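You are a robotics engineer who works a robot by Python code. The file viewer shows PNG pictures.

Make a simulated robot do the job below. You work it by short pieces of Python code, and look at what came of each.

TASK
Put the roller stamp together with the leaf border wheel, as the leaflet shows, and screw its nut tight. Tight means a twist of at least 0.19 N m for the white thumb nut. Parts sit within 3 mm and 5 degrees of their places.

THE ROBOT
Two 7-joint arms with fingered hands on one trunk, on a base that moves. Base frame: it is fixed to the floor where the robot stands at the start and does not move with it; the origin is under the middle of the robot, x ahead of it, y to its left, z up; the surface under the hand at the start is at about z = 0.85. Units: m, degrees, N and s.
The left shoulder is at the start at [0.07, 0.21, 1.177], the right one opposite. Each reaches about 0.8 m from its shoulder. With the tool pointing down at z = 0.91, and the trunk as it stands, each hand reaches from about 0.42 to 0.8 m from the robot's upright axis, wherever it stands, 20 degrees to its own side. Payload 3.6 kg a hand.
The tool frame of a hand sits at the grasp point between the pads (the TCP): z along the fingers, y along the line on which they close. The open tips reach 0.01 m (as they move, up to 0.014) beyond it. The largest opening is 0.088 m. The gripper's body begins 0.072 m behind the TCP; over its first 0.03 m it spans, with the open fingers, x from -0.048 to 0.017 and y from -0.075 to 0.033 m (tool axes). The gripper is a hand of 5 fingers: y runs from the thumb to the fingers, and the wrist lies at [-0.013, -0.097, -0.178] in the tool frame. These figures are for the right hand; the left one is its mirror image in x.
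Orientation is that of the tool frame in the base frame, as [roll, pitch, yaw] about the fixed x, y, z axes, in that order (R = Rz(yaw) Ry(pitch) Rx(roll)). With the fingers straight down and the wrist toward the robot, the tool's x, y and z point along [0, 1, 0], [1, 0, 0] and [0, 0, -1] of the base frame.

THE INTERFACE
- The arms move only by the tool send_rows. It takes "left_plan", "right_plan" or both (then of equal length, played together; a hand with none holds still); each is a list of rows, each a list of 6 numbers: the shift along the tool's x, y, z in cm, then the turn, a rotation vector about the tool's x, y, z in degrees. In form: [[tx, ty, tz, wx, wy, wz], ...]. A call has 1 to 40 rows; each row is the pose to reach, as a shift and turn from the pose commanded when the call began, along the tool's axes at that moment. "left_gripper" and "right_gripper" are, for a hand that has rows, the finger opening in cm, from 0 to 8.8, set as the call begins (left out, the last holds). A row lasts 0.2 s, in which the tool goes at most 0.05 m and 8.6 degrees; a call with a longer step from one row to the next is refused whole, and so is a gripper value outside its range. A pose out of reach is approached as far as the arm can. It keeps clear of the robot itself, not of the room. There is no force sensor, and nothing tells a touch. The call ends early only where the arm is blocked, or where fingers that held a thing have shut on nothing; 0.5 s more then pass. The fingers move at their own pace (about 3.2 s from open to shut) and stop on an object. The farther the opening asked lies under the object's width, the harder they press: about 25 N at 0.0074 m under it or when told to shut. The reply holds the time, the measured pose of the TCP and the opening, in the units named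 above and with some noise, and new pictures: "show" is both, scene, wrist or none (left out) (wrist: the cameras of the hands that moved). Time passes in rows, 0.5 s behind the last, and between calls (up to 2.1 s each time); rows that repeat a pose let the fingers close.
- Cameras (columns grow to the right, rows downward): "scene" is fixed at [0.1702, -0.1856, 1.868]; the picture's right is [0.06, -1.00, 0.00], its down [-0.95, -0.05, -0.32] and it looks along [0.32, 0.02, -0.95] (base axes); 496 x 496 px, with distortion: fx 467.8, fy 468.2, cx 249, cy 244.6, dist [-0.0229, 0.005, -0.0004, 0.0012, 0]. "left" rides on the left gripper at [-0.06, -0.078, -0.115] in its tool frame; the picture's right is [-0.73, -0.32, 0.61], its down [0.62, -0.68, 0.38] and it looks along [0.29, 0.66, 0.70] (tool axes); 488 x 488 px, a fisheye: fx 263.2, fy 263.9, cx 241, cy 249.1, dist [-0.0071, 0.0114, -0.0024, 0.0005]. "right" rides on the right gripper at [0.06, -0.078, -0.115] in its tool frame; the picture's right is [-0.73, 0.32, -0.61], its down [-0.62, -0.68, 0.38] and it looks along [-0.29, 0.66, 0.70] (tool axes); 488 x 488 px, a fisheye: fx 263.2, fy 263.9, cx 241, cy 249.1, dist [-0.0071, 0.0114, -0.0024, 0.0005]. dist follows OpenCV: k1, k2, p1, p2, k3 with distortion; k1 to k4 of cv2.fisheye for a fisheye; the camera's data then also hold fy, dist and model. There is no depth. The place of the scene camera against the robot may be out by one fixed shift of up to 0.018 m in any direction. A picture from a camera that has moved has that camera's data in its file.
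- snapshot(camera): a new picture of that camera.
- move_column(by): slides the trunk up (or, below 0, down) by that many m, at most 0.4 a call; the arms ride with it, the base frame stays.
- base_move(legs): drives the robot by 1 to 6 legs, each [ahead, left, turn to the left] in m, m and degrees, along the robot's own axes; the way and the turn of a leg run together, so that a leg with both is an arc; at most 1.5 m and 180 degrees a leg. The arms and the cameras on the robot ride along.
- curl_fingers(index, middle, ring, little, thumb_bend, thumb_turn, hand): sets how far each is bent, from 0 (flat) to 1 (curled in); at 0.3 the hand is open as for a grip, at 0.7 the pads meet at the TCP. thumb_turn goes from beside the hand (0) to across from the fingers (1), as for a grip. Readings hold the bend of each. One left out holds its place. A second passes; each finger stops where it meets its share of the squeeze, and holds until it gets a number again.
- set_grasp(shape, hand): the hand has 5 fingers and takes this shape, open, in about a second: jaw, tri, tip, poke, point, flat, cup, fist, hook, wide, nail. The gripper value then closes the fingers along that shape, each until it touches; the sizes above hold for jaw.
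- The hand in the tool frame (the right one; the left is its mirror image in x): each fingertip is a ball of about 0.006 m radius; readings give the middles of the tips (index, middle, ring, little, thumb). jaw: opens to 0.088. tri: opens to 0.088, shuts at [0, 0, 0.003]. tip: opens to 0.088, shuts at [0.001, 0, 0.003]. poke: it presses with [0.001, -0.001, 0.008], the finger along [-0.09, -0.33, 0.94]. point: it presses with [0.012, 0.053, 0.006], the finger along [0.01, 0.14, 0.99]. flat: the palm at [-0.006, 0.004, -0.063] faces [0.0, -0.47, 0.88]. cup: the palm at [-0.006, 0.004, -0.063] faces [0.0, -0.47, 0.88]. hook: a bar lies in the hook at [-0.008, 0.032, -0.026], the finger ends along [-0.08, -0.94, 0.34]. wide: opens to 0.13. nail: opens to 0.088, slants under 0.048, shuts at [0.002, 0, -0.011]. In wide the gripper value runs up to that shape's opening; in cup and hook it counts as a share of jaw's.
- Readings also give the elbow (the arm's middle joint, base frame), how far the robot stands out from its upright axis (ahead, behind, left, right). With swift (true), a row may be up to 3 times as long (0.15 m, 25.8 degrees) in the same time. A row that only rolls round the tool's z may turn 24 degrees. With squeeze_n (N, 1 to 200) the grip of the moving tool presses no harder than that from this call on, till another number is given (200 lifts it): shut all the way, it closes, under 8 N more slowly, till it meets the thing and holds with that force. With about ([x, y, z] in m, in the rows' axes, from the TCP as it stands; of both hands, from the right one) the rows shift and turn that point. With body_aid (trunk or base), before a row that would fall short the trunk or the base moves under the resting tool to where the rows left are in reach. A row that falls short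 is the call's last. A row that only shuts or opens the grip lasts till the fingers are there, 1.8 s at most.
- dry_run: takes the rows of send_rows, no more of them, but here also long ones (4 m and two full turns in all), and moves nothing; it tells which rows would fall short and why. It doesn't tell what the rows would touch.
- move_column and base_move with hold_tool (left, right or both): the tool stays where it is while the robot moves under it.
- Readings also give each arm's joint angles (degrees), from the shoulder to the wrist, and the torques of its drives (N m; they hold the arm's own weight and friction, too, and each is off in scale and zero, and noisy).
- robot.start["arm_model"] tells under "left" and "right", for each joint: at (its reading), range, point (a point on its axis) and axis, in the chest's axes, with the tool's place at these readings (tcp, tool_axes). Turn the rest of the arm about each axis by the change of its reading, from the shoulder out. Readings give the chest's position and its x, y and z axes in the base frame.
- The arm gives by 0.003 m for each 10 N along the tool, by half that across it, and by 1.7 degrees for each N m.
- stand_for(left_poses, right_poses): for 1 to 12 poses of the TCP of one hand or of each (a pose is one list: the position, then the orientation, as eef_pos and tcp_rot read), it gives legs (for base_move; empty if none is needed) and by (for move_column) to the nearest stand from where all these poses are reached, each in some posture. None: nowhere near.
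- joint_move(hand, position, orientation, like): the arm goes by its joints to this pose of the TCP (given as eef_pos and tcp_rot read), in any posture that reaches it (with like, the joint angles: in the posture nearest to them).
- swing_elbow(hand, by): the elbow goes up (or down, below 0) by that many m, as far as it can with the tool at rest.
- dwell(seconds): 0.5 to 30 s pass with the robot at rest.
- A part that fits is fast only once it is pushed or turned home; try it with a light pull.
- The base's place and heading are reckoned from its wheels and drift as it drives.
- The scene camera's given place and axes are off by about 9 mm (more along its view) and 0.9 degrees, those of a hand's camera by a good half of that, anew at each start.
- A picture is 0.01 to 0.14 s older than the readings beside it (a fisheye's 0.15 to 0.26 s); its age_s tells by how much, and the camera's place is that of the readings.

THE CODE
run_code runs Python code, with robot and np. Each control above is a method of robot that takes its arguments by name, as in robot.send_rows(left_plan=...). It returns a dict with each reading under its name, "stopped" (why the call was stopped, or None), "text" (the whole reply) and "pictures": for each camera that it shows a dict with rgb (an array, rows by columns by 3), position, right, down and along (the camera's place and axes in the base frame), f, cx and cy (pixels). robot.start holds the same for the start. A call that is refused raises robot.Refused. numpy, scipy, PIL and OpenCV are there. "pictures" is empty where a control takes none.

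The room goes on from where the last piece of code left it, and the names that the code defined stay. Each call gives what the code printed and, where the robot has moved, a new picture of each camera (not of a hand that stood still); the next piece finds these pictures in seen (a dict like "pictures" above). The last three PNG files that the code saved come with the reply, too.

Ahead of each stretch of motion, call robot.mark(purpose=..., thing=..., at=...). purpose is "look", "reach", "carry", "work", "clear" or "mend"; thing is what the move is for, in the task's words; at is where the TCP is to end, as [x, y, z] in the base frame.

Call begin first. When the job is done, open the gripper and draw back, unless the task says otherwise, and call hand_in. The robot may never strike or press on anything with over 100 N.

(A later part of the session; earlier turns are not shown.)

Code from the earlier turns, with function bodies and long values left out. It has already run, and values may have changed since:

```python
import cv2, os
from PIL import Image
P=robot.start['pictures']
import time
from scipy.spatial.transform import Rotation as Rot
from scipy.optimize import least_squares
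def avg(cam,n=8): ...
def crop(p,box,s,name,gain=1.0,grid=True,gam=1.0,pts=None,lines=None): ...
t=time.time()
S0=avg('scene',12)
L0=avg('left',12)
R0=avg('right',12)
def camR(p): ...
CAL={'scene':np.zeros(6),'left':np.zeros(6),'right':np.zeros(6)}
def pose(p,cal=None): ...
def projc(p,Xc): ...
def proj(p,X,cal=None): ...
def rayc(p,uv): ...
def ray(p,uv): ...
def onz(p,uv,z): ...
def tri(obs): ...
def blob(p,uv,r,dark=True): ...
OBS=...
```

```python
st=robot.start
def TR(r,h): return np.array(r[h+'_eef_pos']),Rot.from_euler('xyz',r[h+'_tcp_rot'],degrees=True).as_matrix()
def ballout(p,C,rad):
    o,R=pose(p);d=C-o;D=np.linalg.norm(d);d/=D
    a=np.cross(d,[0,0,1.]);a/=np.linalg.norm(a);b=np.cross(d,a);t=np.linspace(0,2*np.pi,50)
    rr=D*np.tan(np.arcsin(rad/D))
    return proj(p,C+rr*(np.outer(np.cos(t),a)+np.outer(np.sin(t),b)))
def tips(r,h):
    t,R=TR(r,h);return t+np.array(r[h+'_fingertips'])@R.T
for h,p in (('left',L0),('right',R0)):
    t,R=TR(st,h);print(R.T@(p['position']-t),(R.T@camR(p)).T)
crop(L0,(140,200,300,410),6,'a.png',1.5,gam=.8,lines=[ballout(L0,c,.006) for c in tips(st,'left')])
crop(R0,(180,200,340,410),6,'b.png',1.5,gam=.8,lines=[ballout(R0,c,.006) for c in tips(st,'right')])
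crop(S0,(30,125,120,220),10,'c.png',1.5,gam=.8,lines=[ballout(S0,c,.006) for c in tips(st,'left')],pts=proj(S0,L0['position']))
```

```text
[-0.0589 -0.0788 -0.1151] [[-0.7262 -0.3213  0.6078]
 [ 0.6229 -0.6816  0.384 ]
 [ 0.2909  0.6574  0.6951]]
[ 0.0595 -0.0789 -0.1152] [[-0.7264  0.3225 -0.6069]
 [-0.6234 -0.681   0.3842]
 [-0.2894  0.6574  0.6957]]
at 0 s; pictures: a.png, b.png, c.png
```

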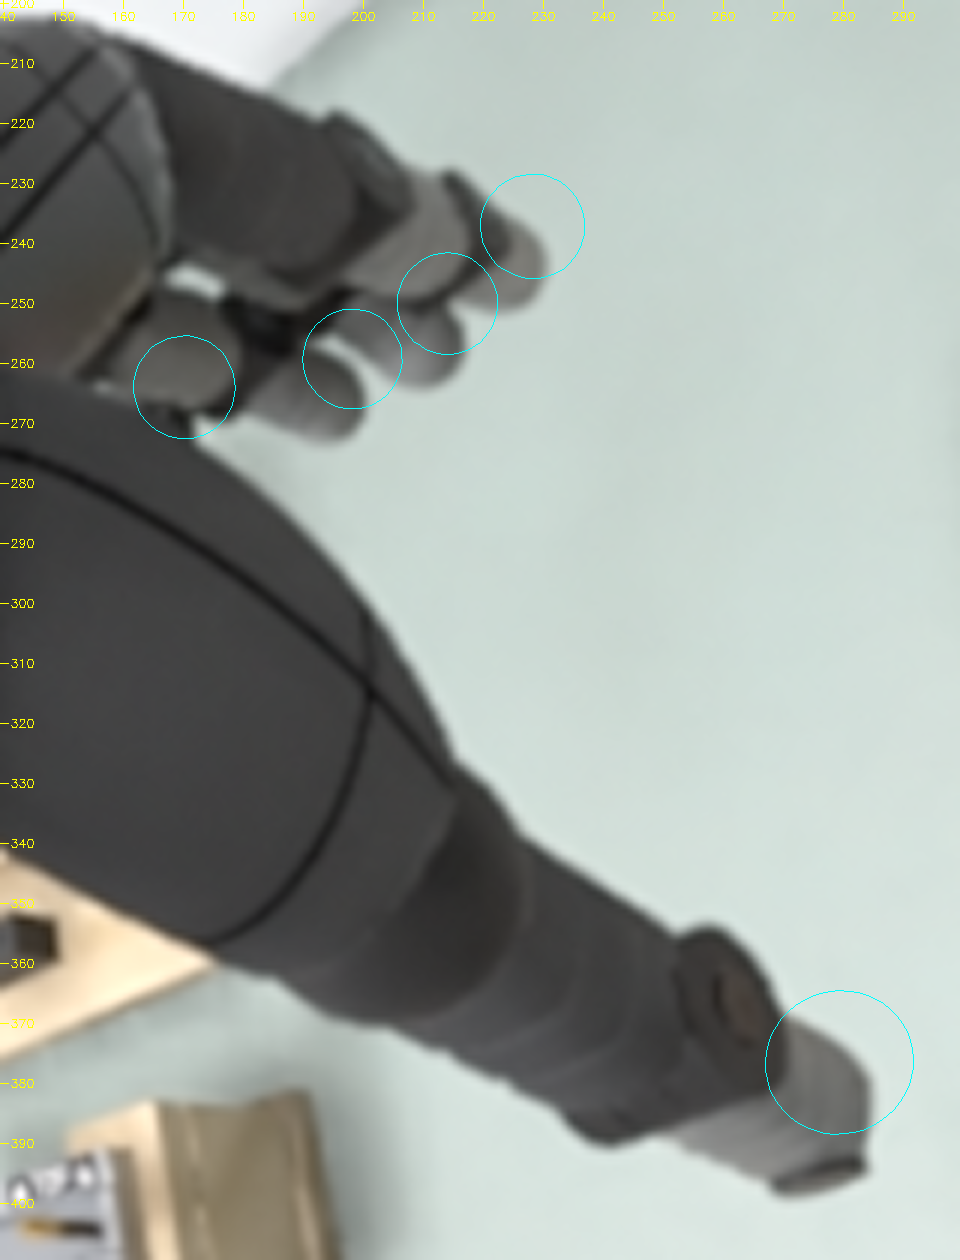

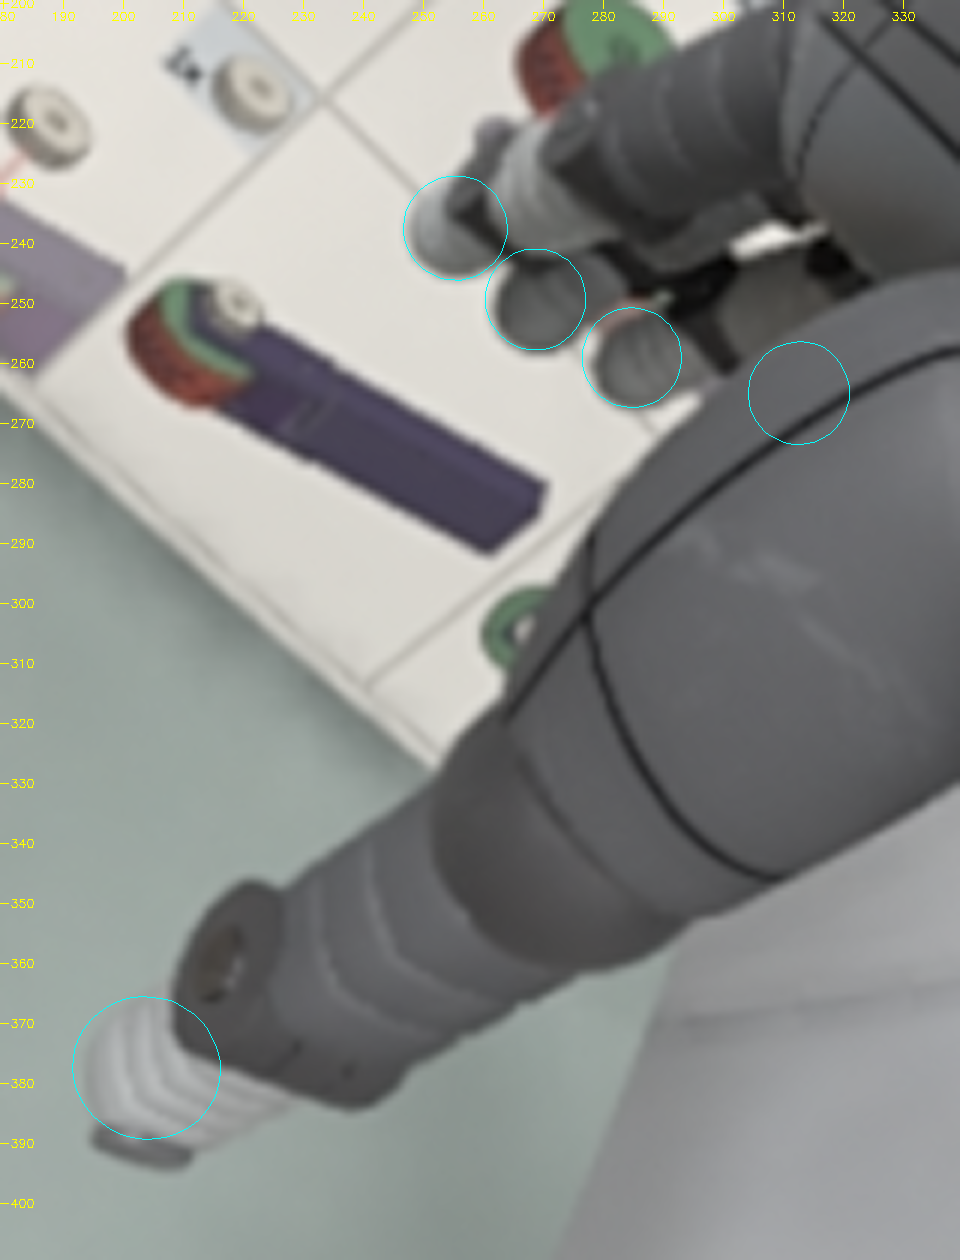

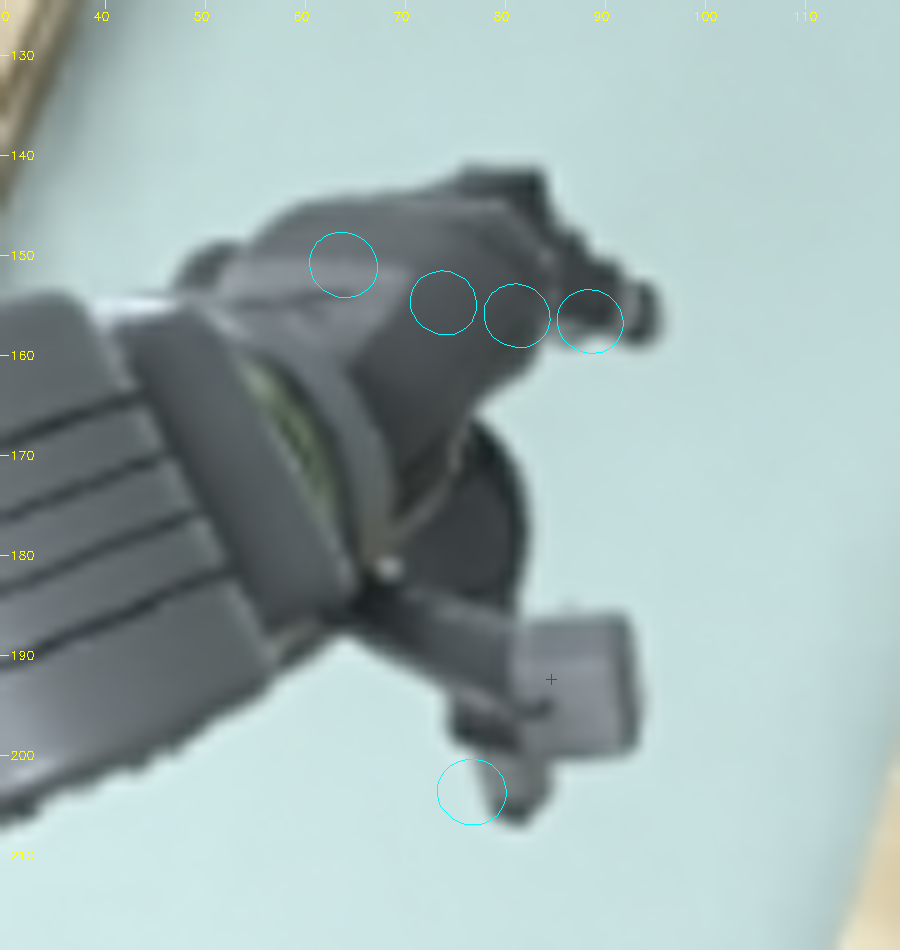

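```python
VIEWS={'S0':S0,'L0':L0,'R0':R0}
for k,v in VIEWS.items(): v['name']=k
OBS['cNL']=[(S0,(106.2,244.3)),(L0,(356.3,386.2))]
OBS['axtip']=[(S0,(148.0,219.8)),(L0,(403.9,299.0))]
OBS['pintip']=[(S0,(166.6,225.3)),(L0,(434.5,280.3)),(R0,(5.2,190.5))]
TIPOBS=[]
def tipc(p,r,h):  # fingertip in nominal camera frame
    nomp=np.array([0.0595*(1 if h=='right' else -1),-0.0785,-0.1152]) if h not in NOM else NOM[h][0]
    t,R=TR(r,h); Rc=R.T@camR(p) if h not in NOM else NOM[h][1]
    return (np.array(r[h+'_fingertips'])-nomp)@Rc
NOM={}
for i,uv in ((0,(222.5,243.2)),(1,(209,256.3)),(2,(192.5,265.8)),(4,(273,382))): TIPOBS.append((L0,st,i,uv))
for i,uv in ((0,(255.7,237.5)),(1,(269.7,250.2)),(2,(286,259.5)),(4,(204.5,377.5))): TIPOBS.append((R0,st,i,uv))
SAMEZ=[['pink','green'],['h1','h2','p1','p2'],['cFL','cFR','cNR','cNL']]
EXTRA=[]
def BA(verbose=True,sd=(0.0003,0.001),px=0.4):
    names=[k for k in OBS if len(OBS[k])>=2]
    vs=[k for k,v in VIEWS.items() if v['cam']!='scene']
    X0=[PT[k] if k in PT else tri(OBS[k])[0] for k in names]
    x0=np.r_[CAL['scene'],CAL['left'],CAL['right'],np.ravel(X0),np.ravel([VIEWS[k].get('d',np.zeros(6)) for k in vs])]
    byv={}
    for i,k in enumerate(names):
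        for p,uv in OBS[k]: byv.setdefault(p['name'],[]).append((i,uv))
    byv={k:([a for a,b in v],np.array([b for a,b in v],float)) for k,v in byv.items()}
    tc=[(p,tipc(p,r,p['cam'])[i],uv) for p,r,i,uv in TIPOBS]
    n=len(names)
    def f(x):
        cal={'scene':x[:6],'left':x[6:12],'right':x[12:18]};X=x[18:18+3*n].reshape(-1,3);D=x[18+3*n:].reshape(-1,6)
        for k,d in zip(vs,D): VIEWS[k]['d']=d
        res=[x[:3]/.010,x[3:6]/.010,x[6:9]/.003,x[9:12]/.0055,x[12:15]/.003,x[15:18]/.0055,D[:,:3].ravel()/sd[0],D[:,3:].ravel()/sd[1]]
        for k,(I,UV) in byv.items(): res.append((proj(VIEWS[k],X[I],cal)-UV).ravel()/px)
        for p,c,uv in tc:
            cc=cal[p['cam']];res.append((projc(p,(c-cc[:3])@Rot.from_rotvec(cc[3:]).as_matrix())[0]-uv)/0.9)
        d=dict(zip(names,X))
        for g in SAMEZ:
            z=np.array([d[k][2] for k in g if k in d]);res.append((z-z.mean())/.0002)
        for e in EXTRA: res.append(np.atleast_1d(e(d)))
        return np.concatenate(res)
    s=least_squares(f,x0,loss='soft_l1',f_scale=1.5,x_scale=0.001);f(s.x);x=s.x
    C=np.sqrt(np.diag(np.linalg.inv(s.jac.T@s.jac)))
    CAL.update({'scene':x[:6].copy(),'left':x[6:12].copy(),'right':x[12:18].copy()})
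    for i,k in enumerate(names): PT[k]=x[18+3*i:21+3*i].copy()
    if verbose:
        for i,k in enumerate(('scene','left','right')): print(k,np.round(CAL[k][:3]*1e3,1),np.round(np.degrees(CAL[k][3:]),2),'+-',np.round(C[6*i:6*i+3]*1e3,1),np.round(np.degrees(C[6*i+3:6*i+6]),2))
        for i,k in enumerate(names): print(k,PT[k],np.round(C[18+3*i:21+3*i]*1e3,1),' '.join('%s:%.1f'%(p['name'],np.linalg.norm(proj(p,PT[k])[0]-uv)) for p,uv in OBS[k]))
        for k in vs: print(k,np.round(VIEWS[k]['d'][:3]*1e3,2),np.round(np.degrees(VIEWS[k]['d'][3:]),2))
PT={}
BA()
crop(L0,(335,365,385,405),12,'a.png',1.2)
crop(L0,(380,255,470,330),13,'b.png',1.5,gam=.8)
crop(R0,(0,170,115,275),10,'c.png',1.5,gam=.8)
import inspect
print([m for m in dir(robot) if not m.startswith('_')])
```

```text
scene [ -1.1   3.2 -21.3] [-0.08 -0.15 -0.11] +- [6.3 6.5 4.6] [0.35 0.33 0.2 ]
left [ 2.9 -3.7 -1.2] [-0.11  0.24  0.5 ] +- [0.8 0.9 1.1] [0.27 0.26 0.19]
right [-0.2  0.4 -0.4] [ 0.12 -0.09  0.24] +- [0.7 0.9 1. ] [0.25 0.2  0.15]
pink [0.6303 0.1029 0.8951] [2.  1.3 2.9] S0:0.0 L0:0.1 R0:0.1
green [0.6192 0.0187 0.8951] [1.9 1.  2.9] S0:0.1 L0:0.0 R0:0.0
nut [0.5604 0.1265 0.8824] [2.3 1.6 6.4] S0:0.1 L0:0.0
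h1 [ 0.6055 -0.0808  0.8813] [1.8 0.9 2.9] S0:0.3 L0:0.2 R0:0.1
h2 [ 0.6001 -0.1209  0.8813] [1.8 0.9 2.9] S0:0.2 L0:0.1 R0:0.0
ink [ 0.4708 -0.1548  0.8912] [2.1 1.3 8.1] S0:0.1 R0:0.1
cFL [0.6833 0.1404 0.8676] [2.6 1.8 3.5] S0:0.1 L0:0.0 R0:0.1
cFR [ 0.6383 -0.1952  0.8677] [2.2 1.2 3.5] S0:0.2 L0:0.2 R0:0.1
cNR [ 0.4404 -0.1709  0.8676] [1.3 1.1 3.5] S0:0.3 R0:0.2
p1 [ 0.6206 -0.0686  0.8813] [1.9 0.9 2.9] S0:0.2 L0:0.4 R0:0.3
p2 [ 0.6117 -0.1374  0.8813] [1.9 1.  2.9] S0:0.2 L0:0.2 R0:0.3
cNL [0.486  0.1669 0.8676] [1.4 1.9 3.5] S0:0.4 L0:0.2
axtip [0.5314 0.0659 0.9156] [1.5 1.  4.1] S0:0.6 L0:0.2
pintip [0.5272 0.0257 0.9031] [1.3 1.  2.6] S0:0.3 L0:0.1 R0:0.1
L0 [-0.02 -0.03 -0.03] [0.   0.01 0.  ]
R0 [0.03 0.03 0.02] [ 0.01 -0.01 -0.01]
['Refused', 'start']
at 0 s; pictures: a.png, b.png, c.png
```

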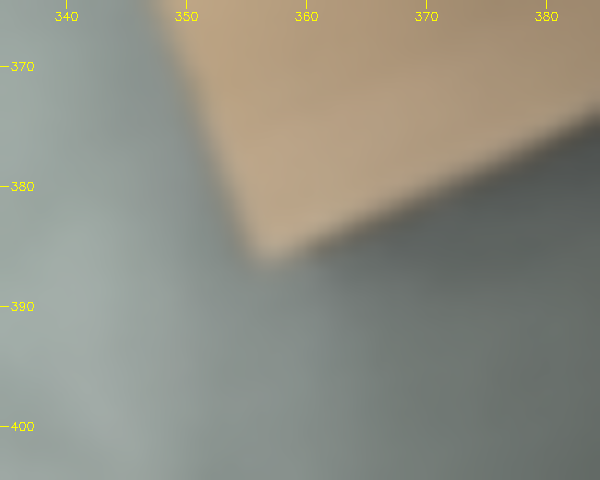

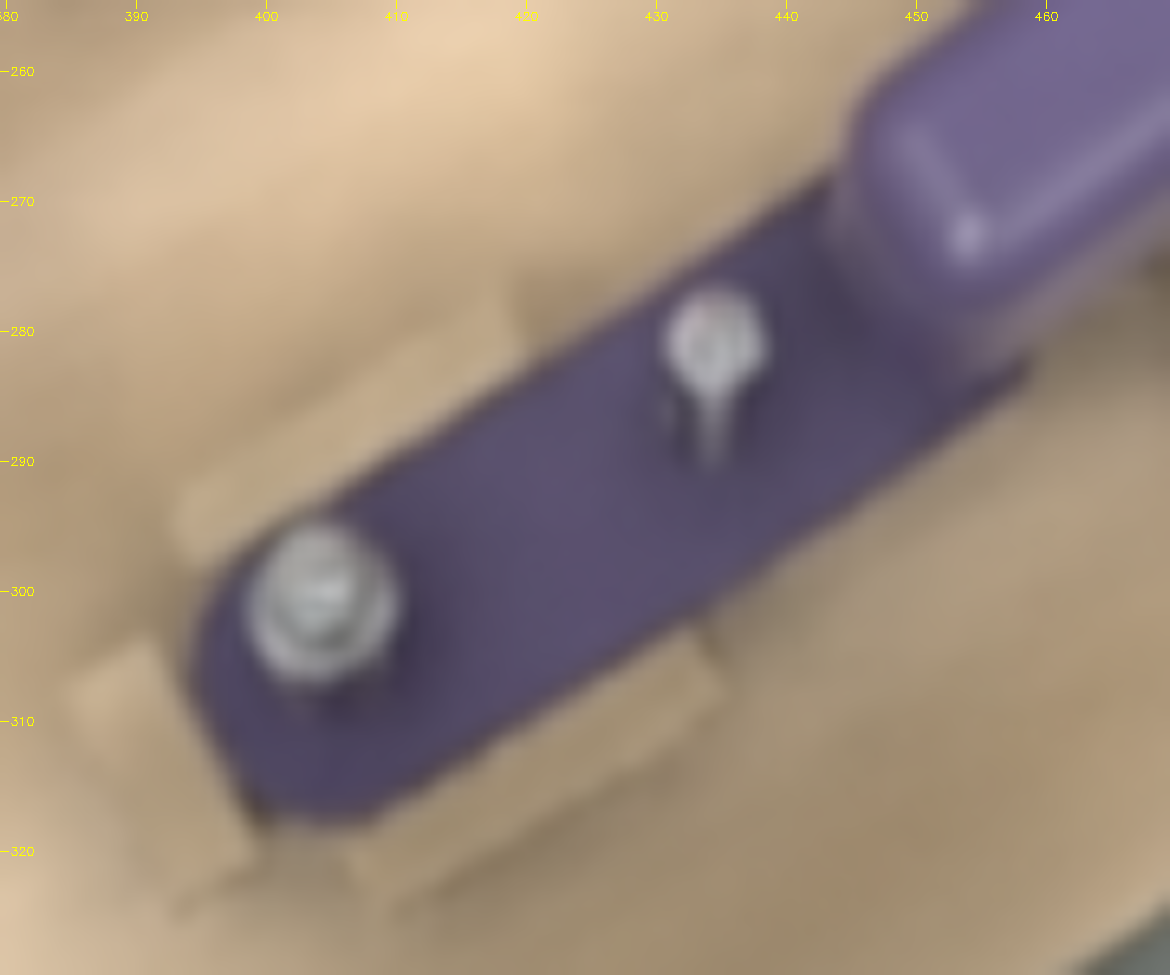

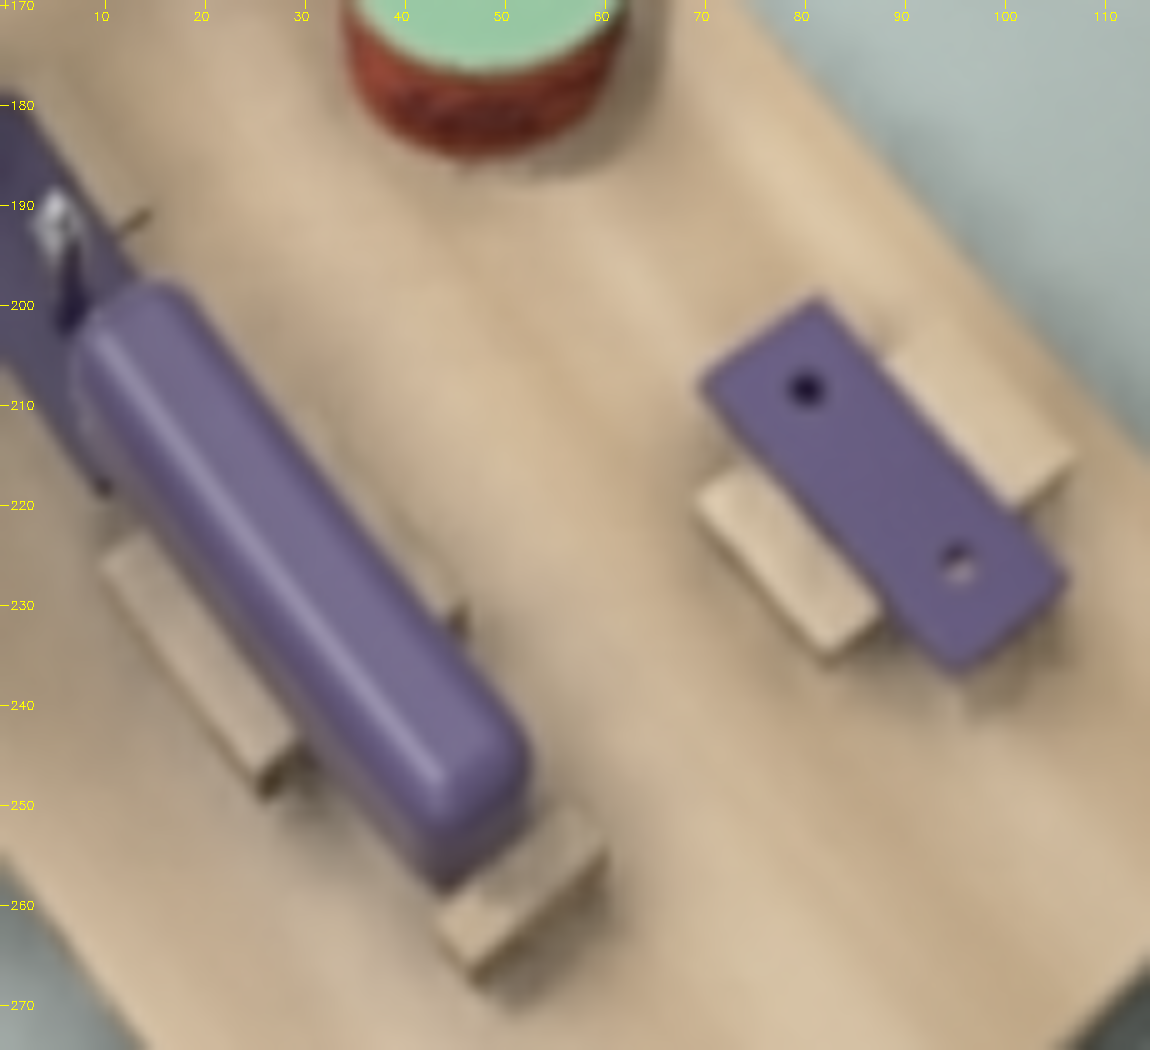

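```python
def Rd(yaw,tx=0,ty=0): return Rot.from_euler('xyz',[180,0,yaw],degrees=True).as_matrix()@Rot.from_rotvec(np.radians([tx,ty,0])).as_matrix()
def row(t0,R0_,t,R): return list(R0_.T@(np.array(t)-t0)*100)+list(np.degrees(Rot.from_matrix(R0_.T@R).as_rotvec()))
AM=st['arm_model']
def fk(h,q,chest=np.array([0.0034,-0.0007,1.1762])):
    m=AM[h];R=np.eye(3);t=np.zeros(3);pts=[]
    for i in range(7):
        p=np.array(m['point'][i]);pts.append(R@p+t+chest)
        Ri=Rot.from_rotvec(np.array(m['axis'][i])*np.radians(q[i]-m['at'][i])).as_matrix()
        t=t+R@(p-Ri@p);R=R@Ri
    return R@np.array(m['tcp'])+t+chest,R@np.array(m['tool_axes']).T,pts
def ik(h,t,R,q0,dz=0):
    rg=np.array(AM[h]['range']);ch=np.array([0.0034,-0.0007,1.1762+dz])
    def f(q):
        a,b,_=fk(h,q,ch);return np.r_[(a-t)*1000,np.degrees(Rot.from_matrix(b.T@R).as_rotvec())*3,(q-q0)*0.004]
    s=least_squares(f,np.clip(q0,rg[:,0]+.1,rg[:,1]-.1),bounds=(rg[:,0],rg[:,1]));return s.x,np.linalg.norm(s.fun[:6])
for h,name,t,yaws in (('left','wheel',[.619,.019,.885],[82,60,45]),('left','axle',[.531,.066,.91],[120,105,90,75,60,45,30,15,0,-15,-30,-45]),('left','nut',[.56,.126,.88],[90,60]),
                     ('right','ink',[.471,-.155,.885],[82,100,120]),('right','pin',[.527,.026,.89],[82,90,100]),('right','pinup',[.527,.026,.94],[82,90,100]),('right','plate',[.603,-.10,.88],[82]),('right','axle',[.531,.066,.91],[82,100,130,160,190,220])):
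    q=np.array(AM[h]['at'])
    for y in yaws:
        q,e=ik(h,np.array(t),Rd(y),q);print(h,name,y,np.round(q),round(e,1),fk(h,q)[2][3])
t0,R0_=TR(st,'left')
print(robot.dry_run(left_plan=[row(t0,R0_,[.619,.019,.94],Rd(65)),row(t0,R0_,[.619,.019,.885],Rd(65)),row(t0,R0_,[.531,.066,.945],Rd(65)),row(t0,R0_,[.531,.066,.89],Rd(65))])['text'])
t0,R0_=TR(st,'right')
print(robot.dry_run(right_plan=[row(t0,R0_,[.471,-.155,.885],Rd(82.4)),row(t0,R0_,[.527,.026,.94],Rd(82.4)),row(t0,R0_,[.527,.026,.89],Rd(82.4)),row(t0,R0_,[.529,.046,.93],Rd(82.4))])['text'])
```

```text
left wheel 82 [ 80.  19. -97.  80.  48. -60.  66.] 0.0 [0.3651 0.2827 1.123 ]
left wheel 60 [ 80.  22. -96.  78.  61. -47.  37.] 0.0 [0.3603 0.3001 1.1233]
left wheel 45 [ 78.  23. -92.  73.  76. -44.   9.] 0.0 [0.3581 0.3022 1.1155]
left axle 120 [  99.   19. -117.  102.   59.  -81.  121.] 0.0 [0.3677 0.2834 1.2115]
left axle 105 [ 101.   23. -119.  106.   54.  -72.  111.] 0.0 [0.3607 0.305  1.2175]
left axle 90 [ 102.   27. -121.  109.   51.  -61.   99.] 0.0 [0.3525 0.3256 1.2219]
left axle 75 [ 104.   30. -124.  109.   50.  -49.   85.] 0.0 [0.3443 0.3421 1.2267]
left axle 60 [ 106.   31. -127.  107.   55.  -36.   68.] 0.0 [0.3384 0.3502 1.2357]
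left axle 45 [ 109.   31. -133.  104.   71.  -23.   42.] 0.0 [0.3366 0.3476 1.2485]
left axle 30 [ 100.   36. -120.   98.   96.  -28.   -2.] 0.0 [0.3325 0.369  1.2081]
left axle 15 [  92.   37. -109.   92.  111.  -39.  -32.] 0.0 [0.3329 0.3715 1.1761]
left axle 0 [  87.   34. -102.   84.  120.  -50.  -54.] 0.0 [0.3389 0.3601 1.1579]
left axle -15 [ 85.  30. -99.  76. 124. -62. -72.] 0.0 [0.3484 0.34   1.148 ]
left axle -30 [ 84.  25. -97.  67. 127. -74. -87.] 0.0 [0.3587 0.3138 1.1431]
left axle -45 [  89.   18. -109.   58.  137.  -81. -105.] 0.0 [0.3706 0.2785 1.1639]
left nut 90 [ 79.  40. -97. 103.  41. -66.  77.] 0.0 [0.3189 0.3845 1.1239]
left nut 60 [  81.   45. -100.  100.   58.  -44.   39.] 0.0 [0.3054 0.4051 1.1355]
right ink 82 [-66. 147.  37. 125.  40. -58. 121.] 1.6 [ 0.3234 -0.363   1.2645]
right ink 100 [-63. 144.  32. 125.  32. -44. 109.] 0.0 [ 0.3109 -0.3785  1.2713]
right ink 120 [-60. 143.  26. 122.  25. -25.  98.] 0.0 [ 0.3017 -0.3844  1.2828]
right pin 82 [-66. 147.  49. 119.  46. -41. 115.] 120.2 [ 0.3239 -0.3594  1.2691]
right pin 90 [-66. 147.  48. 119.  44. -38. 110.] 114.3 [ 0.3239 -0.3596  1.2688]
right pin 100 [-66. 147.  47. 118.  41. -33. 104.] 107.5 [ 0.3239 -0.3598  1.2684]
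right pinup 82 [-66. 147.  55. 119.  53. -47. 110.] 99.8 [ 0.3239 -0.3576  1.272 ]
right pinup 90 [-66. 147.  55. 118.  51. -43. 104.] 93.1 [ 0.3239 -0.3578  1.2717]
right pinup 100 [-66. 147.  54. 118.  50. -39.  97.] 85.4 [ 0.3239 -0.358   1.2713]
right plate 82 [-66. 147.  40. 106.  48. -36. 107.] 72.8 [ 0.3236 -0.362   1.2657]
right axle 82 [-66. 147.  53. 119.  48. -40. 114.] 140.1 [ 0.3239 -0.3583  1.2708]
right axle 100 [-66. 147.  51. 118.  44. -33. 103.] 127.4 [ 0.3239 -0.3587  1.2702]
right axle 130 [-66. 147.  49. 116.  43. -20.  79.] 113.3 [ 0.3239 -0.3592  1.2694]
right axle 160 [-66. 147.  48. 112.  78.  -9.  21.] 112.5 [ 0.3239 -0.3594  1.2691]
right axle 190 [-66. 147.  49. 109. 145. -14. -69.] 125.3 [ 0.3239 -0.3593  1.2692]
right axle 220 [-66. 147.  50. 107. 152. -27. -99.] 146.9 [ 0.3239 -0.359   1.2697]
every row is in reach
left fingertips at the last pose, as now bent (base frame): [[0.572, 0.041, 0.889], [0.579, 0.053, 0.888], [0.585, 0.066, 0.891], [0.588, 0.078, 0.907], [0.484, 0.087, 0.89]]
right hand would fall short: row 2, 3, 4 (row 2: joint 1, 2 at its end (1 is at the shoulder); short by 0.194 m and 0.0 degrees; another posture of the arm reaches the last pose; with body_aid the robot looks for a place from which the rows are in reach)
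right fingertips at the last pose, as now bent (base frame): [[0.576, 0.045, 0.928], [0.575, 0.031, 0.927], [0.573, 0.017, 0.93], [0.57, 0.004, 0.946], [0.477, 0.053, 0.929]]
at 0 s; pictures: scene
```

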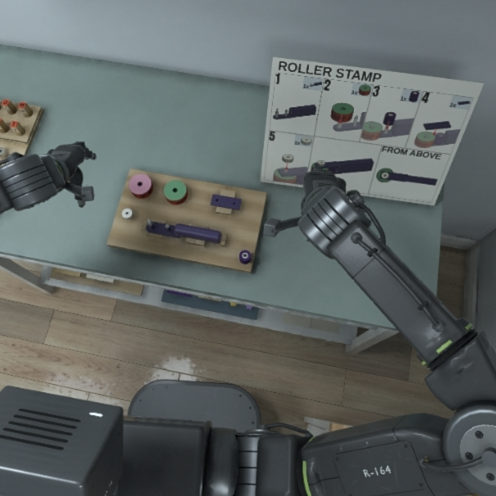

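```python
from scipy.spatial.transform import Slerp
from scipy.interpolate import PchipInterpolator
CMD={h:list(TR(st,h)) for h in ('left','right')}
LAST={'r':st}; LOG=[]
def path(h,wps,v=0.03,w=7.0,nmin=2,blend=0.02):
    # wps: list of (pos,R); corners are rounded, speed eases in and out
    t0,R0_=CMD[h];P=[np.array(t0)]+[np.array(a,float) for a,b in wps];Rs=[R0_]+[b for a,b in wps]
    seg=[max(np.linalg.norm(P[i+1]-P[i])/v,np.degrees(Rot.from_matrix(Rs[i].T@Rs[i+1]).magnitude())/w,1e-6) for i in range(len(wps))]
    s=np.r_[0,np.cumsum(seg)];P=np.array(P);sl=Slerp(s,Rot.from_matrix(Rs))
    n=max(nmin,int(np.ceil(s[-1]*1.35)));u=np.arange(1,n+1)/n
    u=0.35*u+0.65*(3*u**2-2*u**3);out=[]
    for x in u*s[-1]:
        x=min(x,s[-1]);b=min(blend/v,x,s[-1]-x);xs=np.linspace(x-b,x+b,11)
        out.append((np.array([np.interp(xs,s,P[:,k]).mean() for k in range(3)]),sl(x).as_matrix()))
    return out
def report(r,hs):
    LAST['r']=r;LOG.append(r)
    if r['stopped']: print('STOPPED',r['stopped'])
    for h in hs:
        t,R=TR(r,h)
        print('t',r['time'],h,t,r[h+'_tcp_rot'],'err mm',np.round((t-CMD[h][0])*1e3,1),'w',r[h+'_width'],'q',np.round(r[h+'_joint angles']),'tq',r[h+'_joint torques'])
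def send(poses,show='none',**kw):
    a={}
    n=max(len(v) for v in poses.values())
    for h,ps in poses.items():
        ps=ps+[ps[-1]]*(n-len(ps))
        a[h+'_plan']=[[float(x) for x in row(*CMD[h],t,R)] for t,R in ps]
    r=robot.send_rows(**a,**kw,**({} if show=='none' else {'show':show}))
    for h,ps in poses.items(): CMD[h]=[np.array(ps[-1][0]),ps[-1][1]]
    report(r,list(poses));return r
def view(cam,name,n=12):
    p=avg(cam,n if cam!='scene' else 3);p['cam']=cam;p['name']=name;p['r']=LAST['r'];return p
robot.mark(purpose='reach',thing='leaf border wheel',at=[0.619,0.019,0.887])
r=robot.set_grasp(shape='tri',hand='left');print(r['text'])
r=send({'left':path('left',[([0.617,0.021,0.955],Rd(62)),([0.618,0.018,0.932],Rd(60))])},left_gripper=7.0)
print(r['text'])
L1=view('left','L1');S1=view('scene','S1');R1=view('right','R1')
crop(L1,(0,0,488,488),2.5,'a.png',1.2,grid=False,pts=proj(L1,np.array(list(PT.values()))),lines=[ballout(L1,c,.006) for c in tips(r,'left')])
```

```text
time: 0.9
left_eef_pos: [0.5485, 0.151, 1.081]
left_tcp_rot: [-179.9, 0.0, 90.1]
left_width: 0.0862
left_shape: tri
left_bend: [0.31, 0.3, 0.92, 0.92, 0.3, 0.97]
left_fingertips: [[-0.0063, 0.0495, 0.0028], [0.0074, 0.0503, 0.0025], [0.0209, -0.006, -0.0419], [0.0313, -0.0069, -0.0471], [-0.0002, -0.0503, 0.0007]]
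left_joint angles: [100.3, 46.2, -87.2, 110.1, 66.8, -81.0, 65.3]
left_joint torques: [17.66, -0.26, 5.35, -1.86, -0.59, 0.51, -0.01]
left_elbow: [0.2985, 0.412, 1.2234]
right_eef_pos: [0.4788, -0.2682, 1.1616]
right_tcp_rot: [-179.9, -0.1, 90.0]
right_width: 0.0875
right_shape: jaw
right_bend: [0.3, 0.3, 0.3, 0.3, 0.3, 0.97]
right_fingertips: [[0.0045, 0.0496, 0.0025], [-0.0093, 0.0506, 0.0033], [-0.0225, 0.0502, -0.0006], [-0.0362, 0.0482, -0.0161], [0.0, -0.0504, 0.0009]]
right_joint angles: [-12.6, 127.2, 27.5, 118.5, 99.6, -55.1, 49.6]
right_joint torques: [7.32, 6.72, 5.13, -3.58, -0.29, 0.34, 0.08]
right_elbow: [0.1392, -0.4471, 1.3666]
trunk travel left (down, up): [-0.712, 0.228]
robot x, y, heading: [-0.0005, -0.0043, 0.1]
stands out: [0.612, 0.267, 0.475, 0.526]
chest position: [0.0033, -0.0007, 1.1762]
chest axes: [[1.0, 0.0, -0.0025], [0.0, 1.0, 0.0003], [0.0025, -0.0003, 1.0]]
t 4.2 left [0.6177 0.015  0.934 ] [179.8, -0.1, 60.2] err mm [-0.3 -3.   2. ] w 0.0715 q [ 87.  24. -97.  82.  66. -50.  39.] tq [22.52, 0.91, 5.56, -0.79, -0.24, 0.6, -0.03]
time: 4.2
left_eef_pos: [0.6177, 0.015, 0.934]
left_tcp_rot: [179.8, -0.1, 60.2]
left_width: 0.0715
left_shape: tri
left_bend: [0.38, 0.38, 0.95, 0.96, 0.37, 0.98]
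left_fingertips: [[-0.0074, 0.041, 0.0035], [0.0065, 0.0403, 0.0035], [0.0202, -0.0064, -0.0462], [0.0312, -0.0073, -0.0519], [-0.0008, -0.0418, 0.0036]]
left_joint angles: [87.1, 23.6, -97.4, 82.0, 66.0, -49.7, 38.7]
left_joint torques: [22.52, 0.91, 5.56, -0.79, -0.24, 0.6, -0.03]
left_elbow: [0.3605, 0.3076, 1.1582]
right_eef_pos: [0.4782, -0.2697, 1.1619]
right_tcp_rot: [-179.9, -0.1, 90.0]
right_width: 0.0875
right_shape: jaw
right_bend: [0.3, 0.3, 0.3, 0.3, 0.3, 0.97]
right_fingertips: [[0.0045, 0.0496, 0.0025], [-0.0093, 0.0506, 0.0033], [-0.0225, 0.0502, -0.0006], [-0.0362, 0.0482, -0.0161], [0.0, -0.0504, 0.0009]]
right_joint angles: [-12.5, 127.2, 27.4, 118.6, 99.6, -55.2, 49.6]
right_joint torques: [7.3, 6.74, 5.09, -3.61, -0.29, 0.35, 0.05]
right_elbow: [0.1381, -0.4452, 1.3608]
left joints allow a turn about the tool's z of: [70.0, -100.0]
trunk travel left (down, up): [-0.712, 0.228]
robot x, y, heading: [-0.0005, -0.0043, 0.1]
stands out: [0.679, 0.267, 0.375, 0.527]
chest position: [0.0037, -0.0012, 1.1761]
chest axes: [[1.0, 0.0, -0.0028], [0.0, 1.0, 0.0008], [0.0028, -0.0008, 1.0]]
at 4 s; pictures: scene, left, a.png
```

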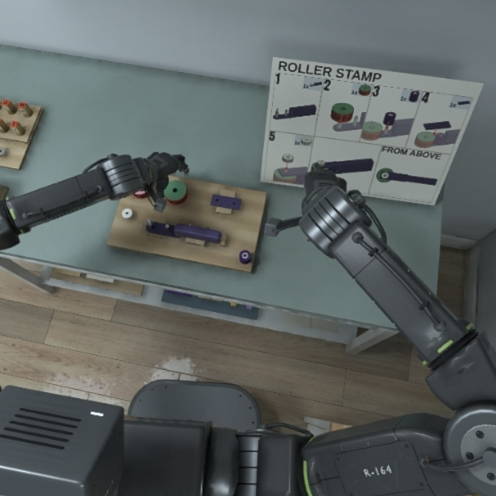

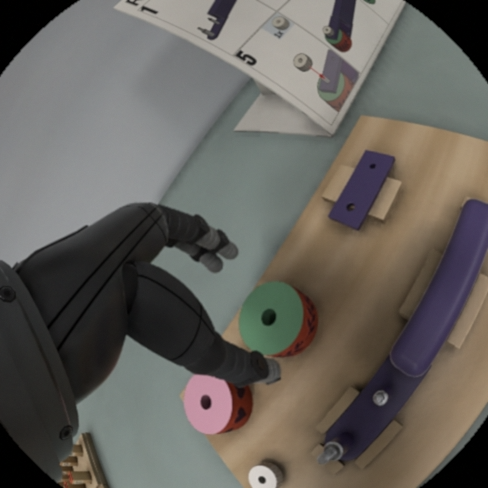

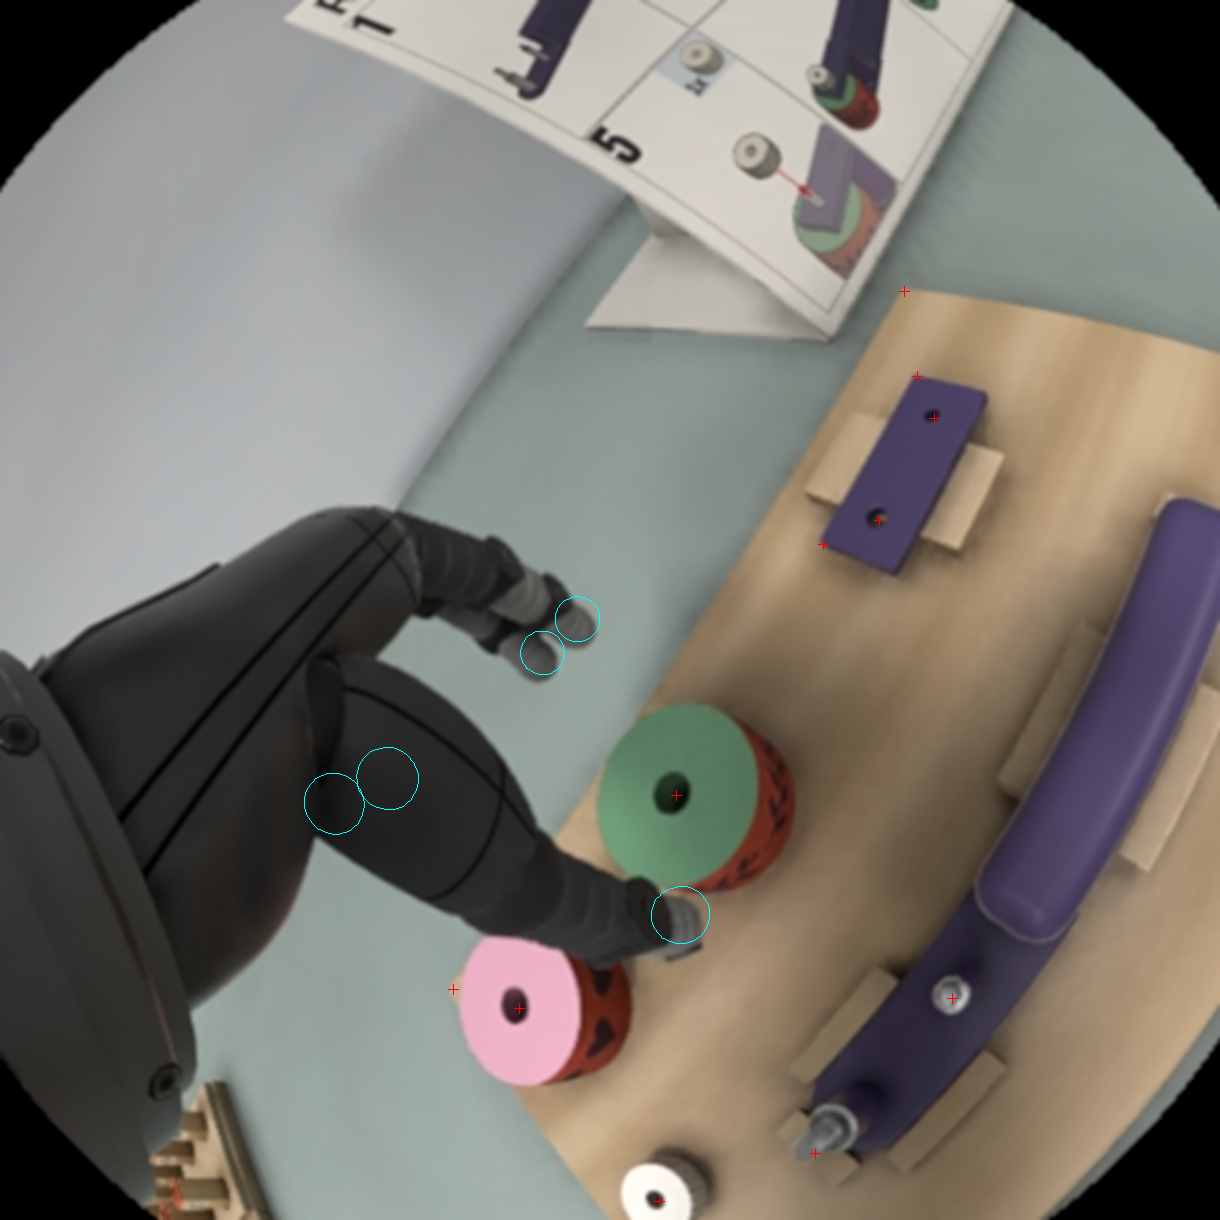

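```python
def rest(hs=('left','right'),s=0.5):
    r=robot.dwell(seconds=s);report(r,hs);return r
def camoff(p):
    t,R=TR(p['r'],p['cam']);return R.T@(p['position']-t)
print(camoff(L1),camoff(R1),L1['position'],seen['left']['position'],L1['age_s'])
r=rest()
L1b=view('left','L1');R1=view('right','R1')
print(camoff(L1b),camoff(R1),L1b['position'])
print(blob(L1,(268.6,317),12),blob(L1b,(268.6,317),12))
L1=L1b
crop(L1,(300,350,440,480),9,'a.png',1.5,gam=.8)
crop(L1,(310,105,420,240),9,'b.png',1.4,gam=.9)
crop(L1,(175,270,330,488),6,'c.png',1.2,gam=.9)
```

```text
[-0.0578 -0.0787 -0.1151] [ 0.0606 -0.0776 -0.1142] [0.5203 0.004  1.0487] [0.5203 0.004  1.0487] 0.235
t 4.7 left [0.6179 0.0151 0.9342] [179.8, -0.1, 60.2] err mm [-0.1 -2.9  2.2] w 0.0715 q [ 87.  24. -97.  82.  66. -50.  39.] tq [22.02, 0.37, 5.23, -1.04, -0.33, 0.67, -0.02]
t 4.7 right [ 0.4782 -0.2697  1.1619] [-179.9, -0.1, 90.0] err mm [-0.3 -1.9  0.6] w 0.0875 q [-12. 127.  27. 119. 100. -55.  50.] tq [7.49, 6.76, 5.1, -3.55, -0.28, 0.35, 0.06]
[-0.0579 -0.0787 -0.115 ] [ 0.0606 -0.0775 -0.1142] [0.5204 0.004  1.0488]
[268.5281 317.1665] [269.2116 317.1569]
at 5 s; pictures: scene, a.png, b.png, c.png
```

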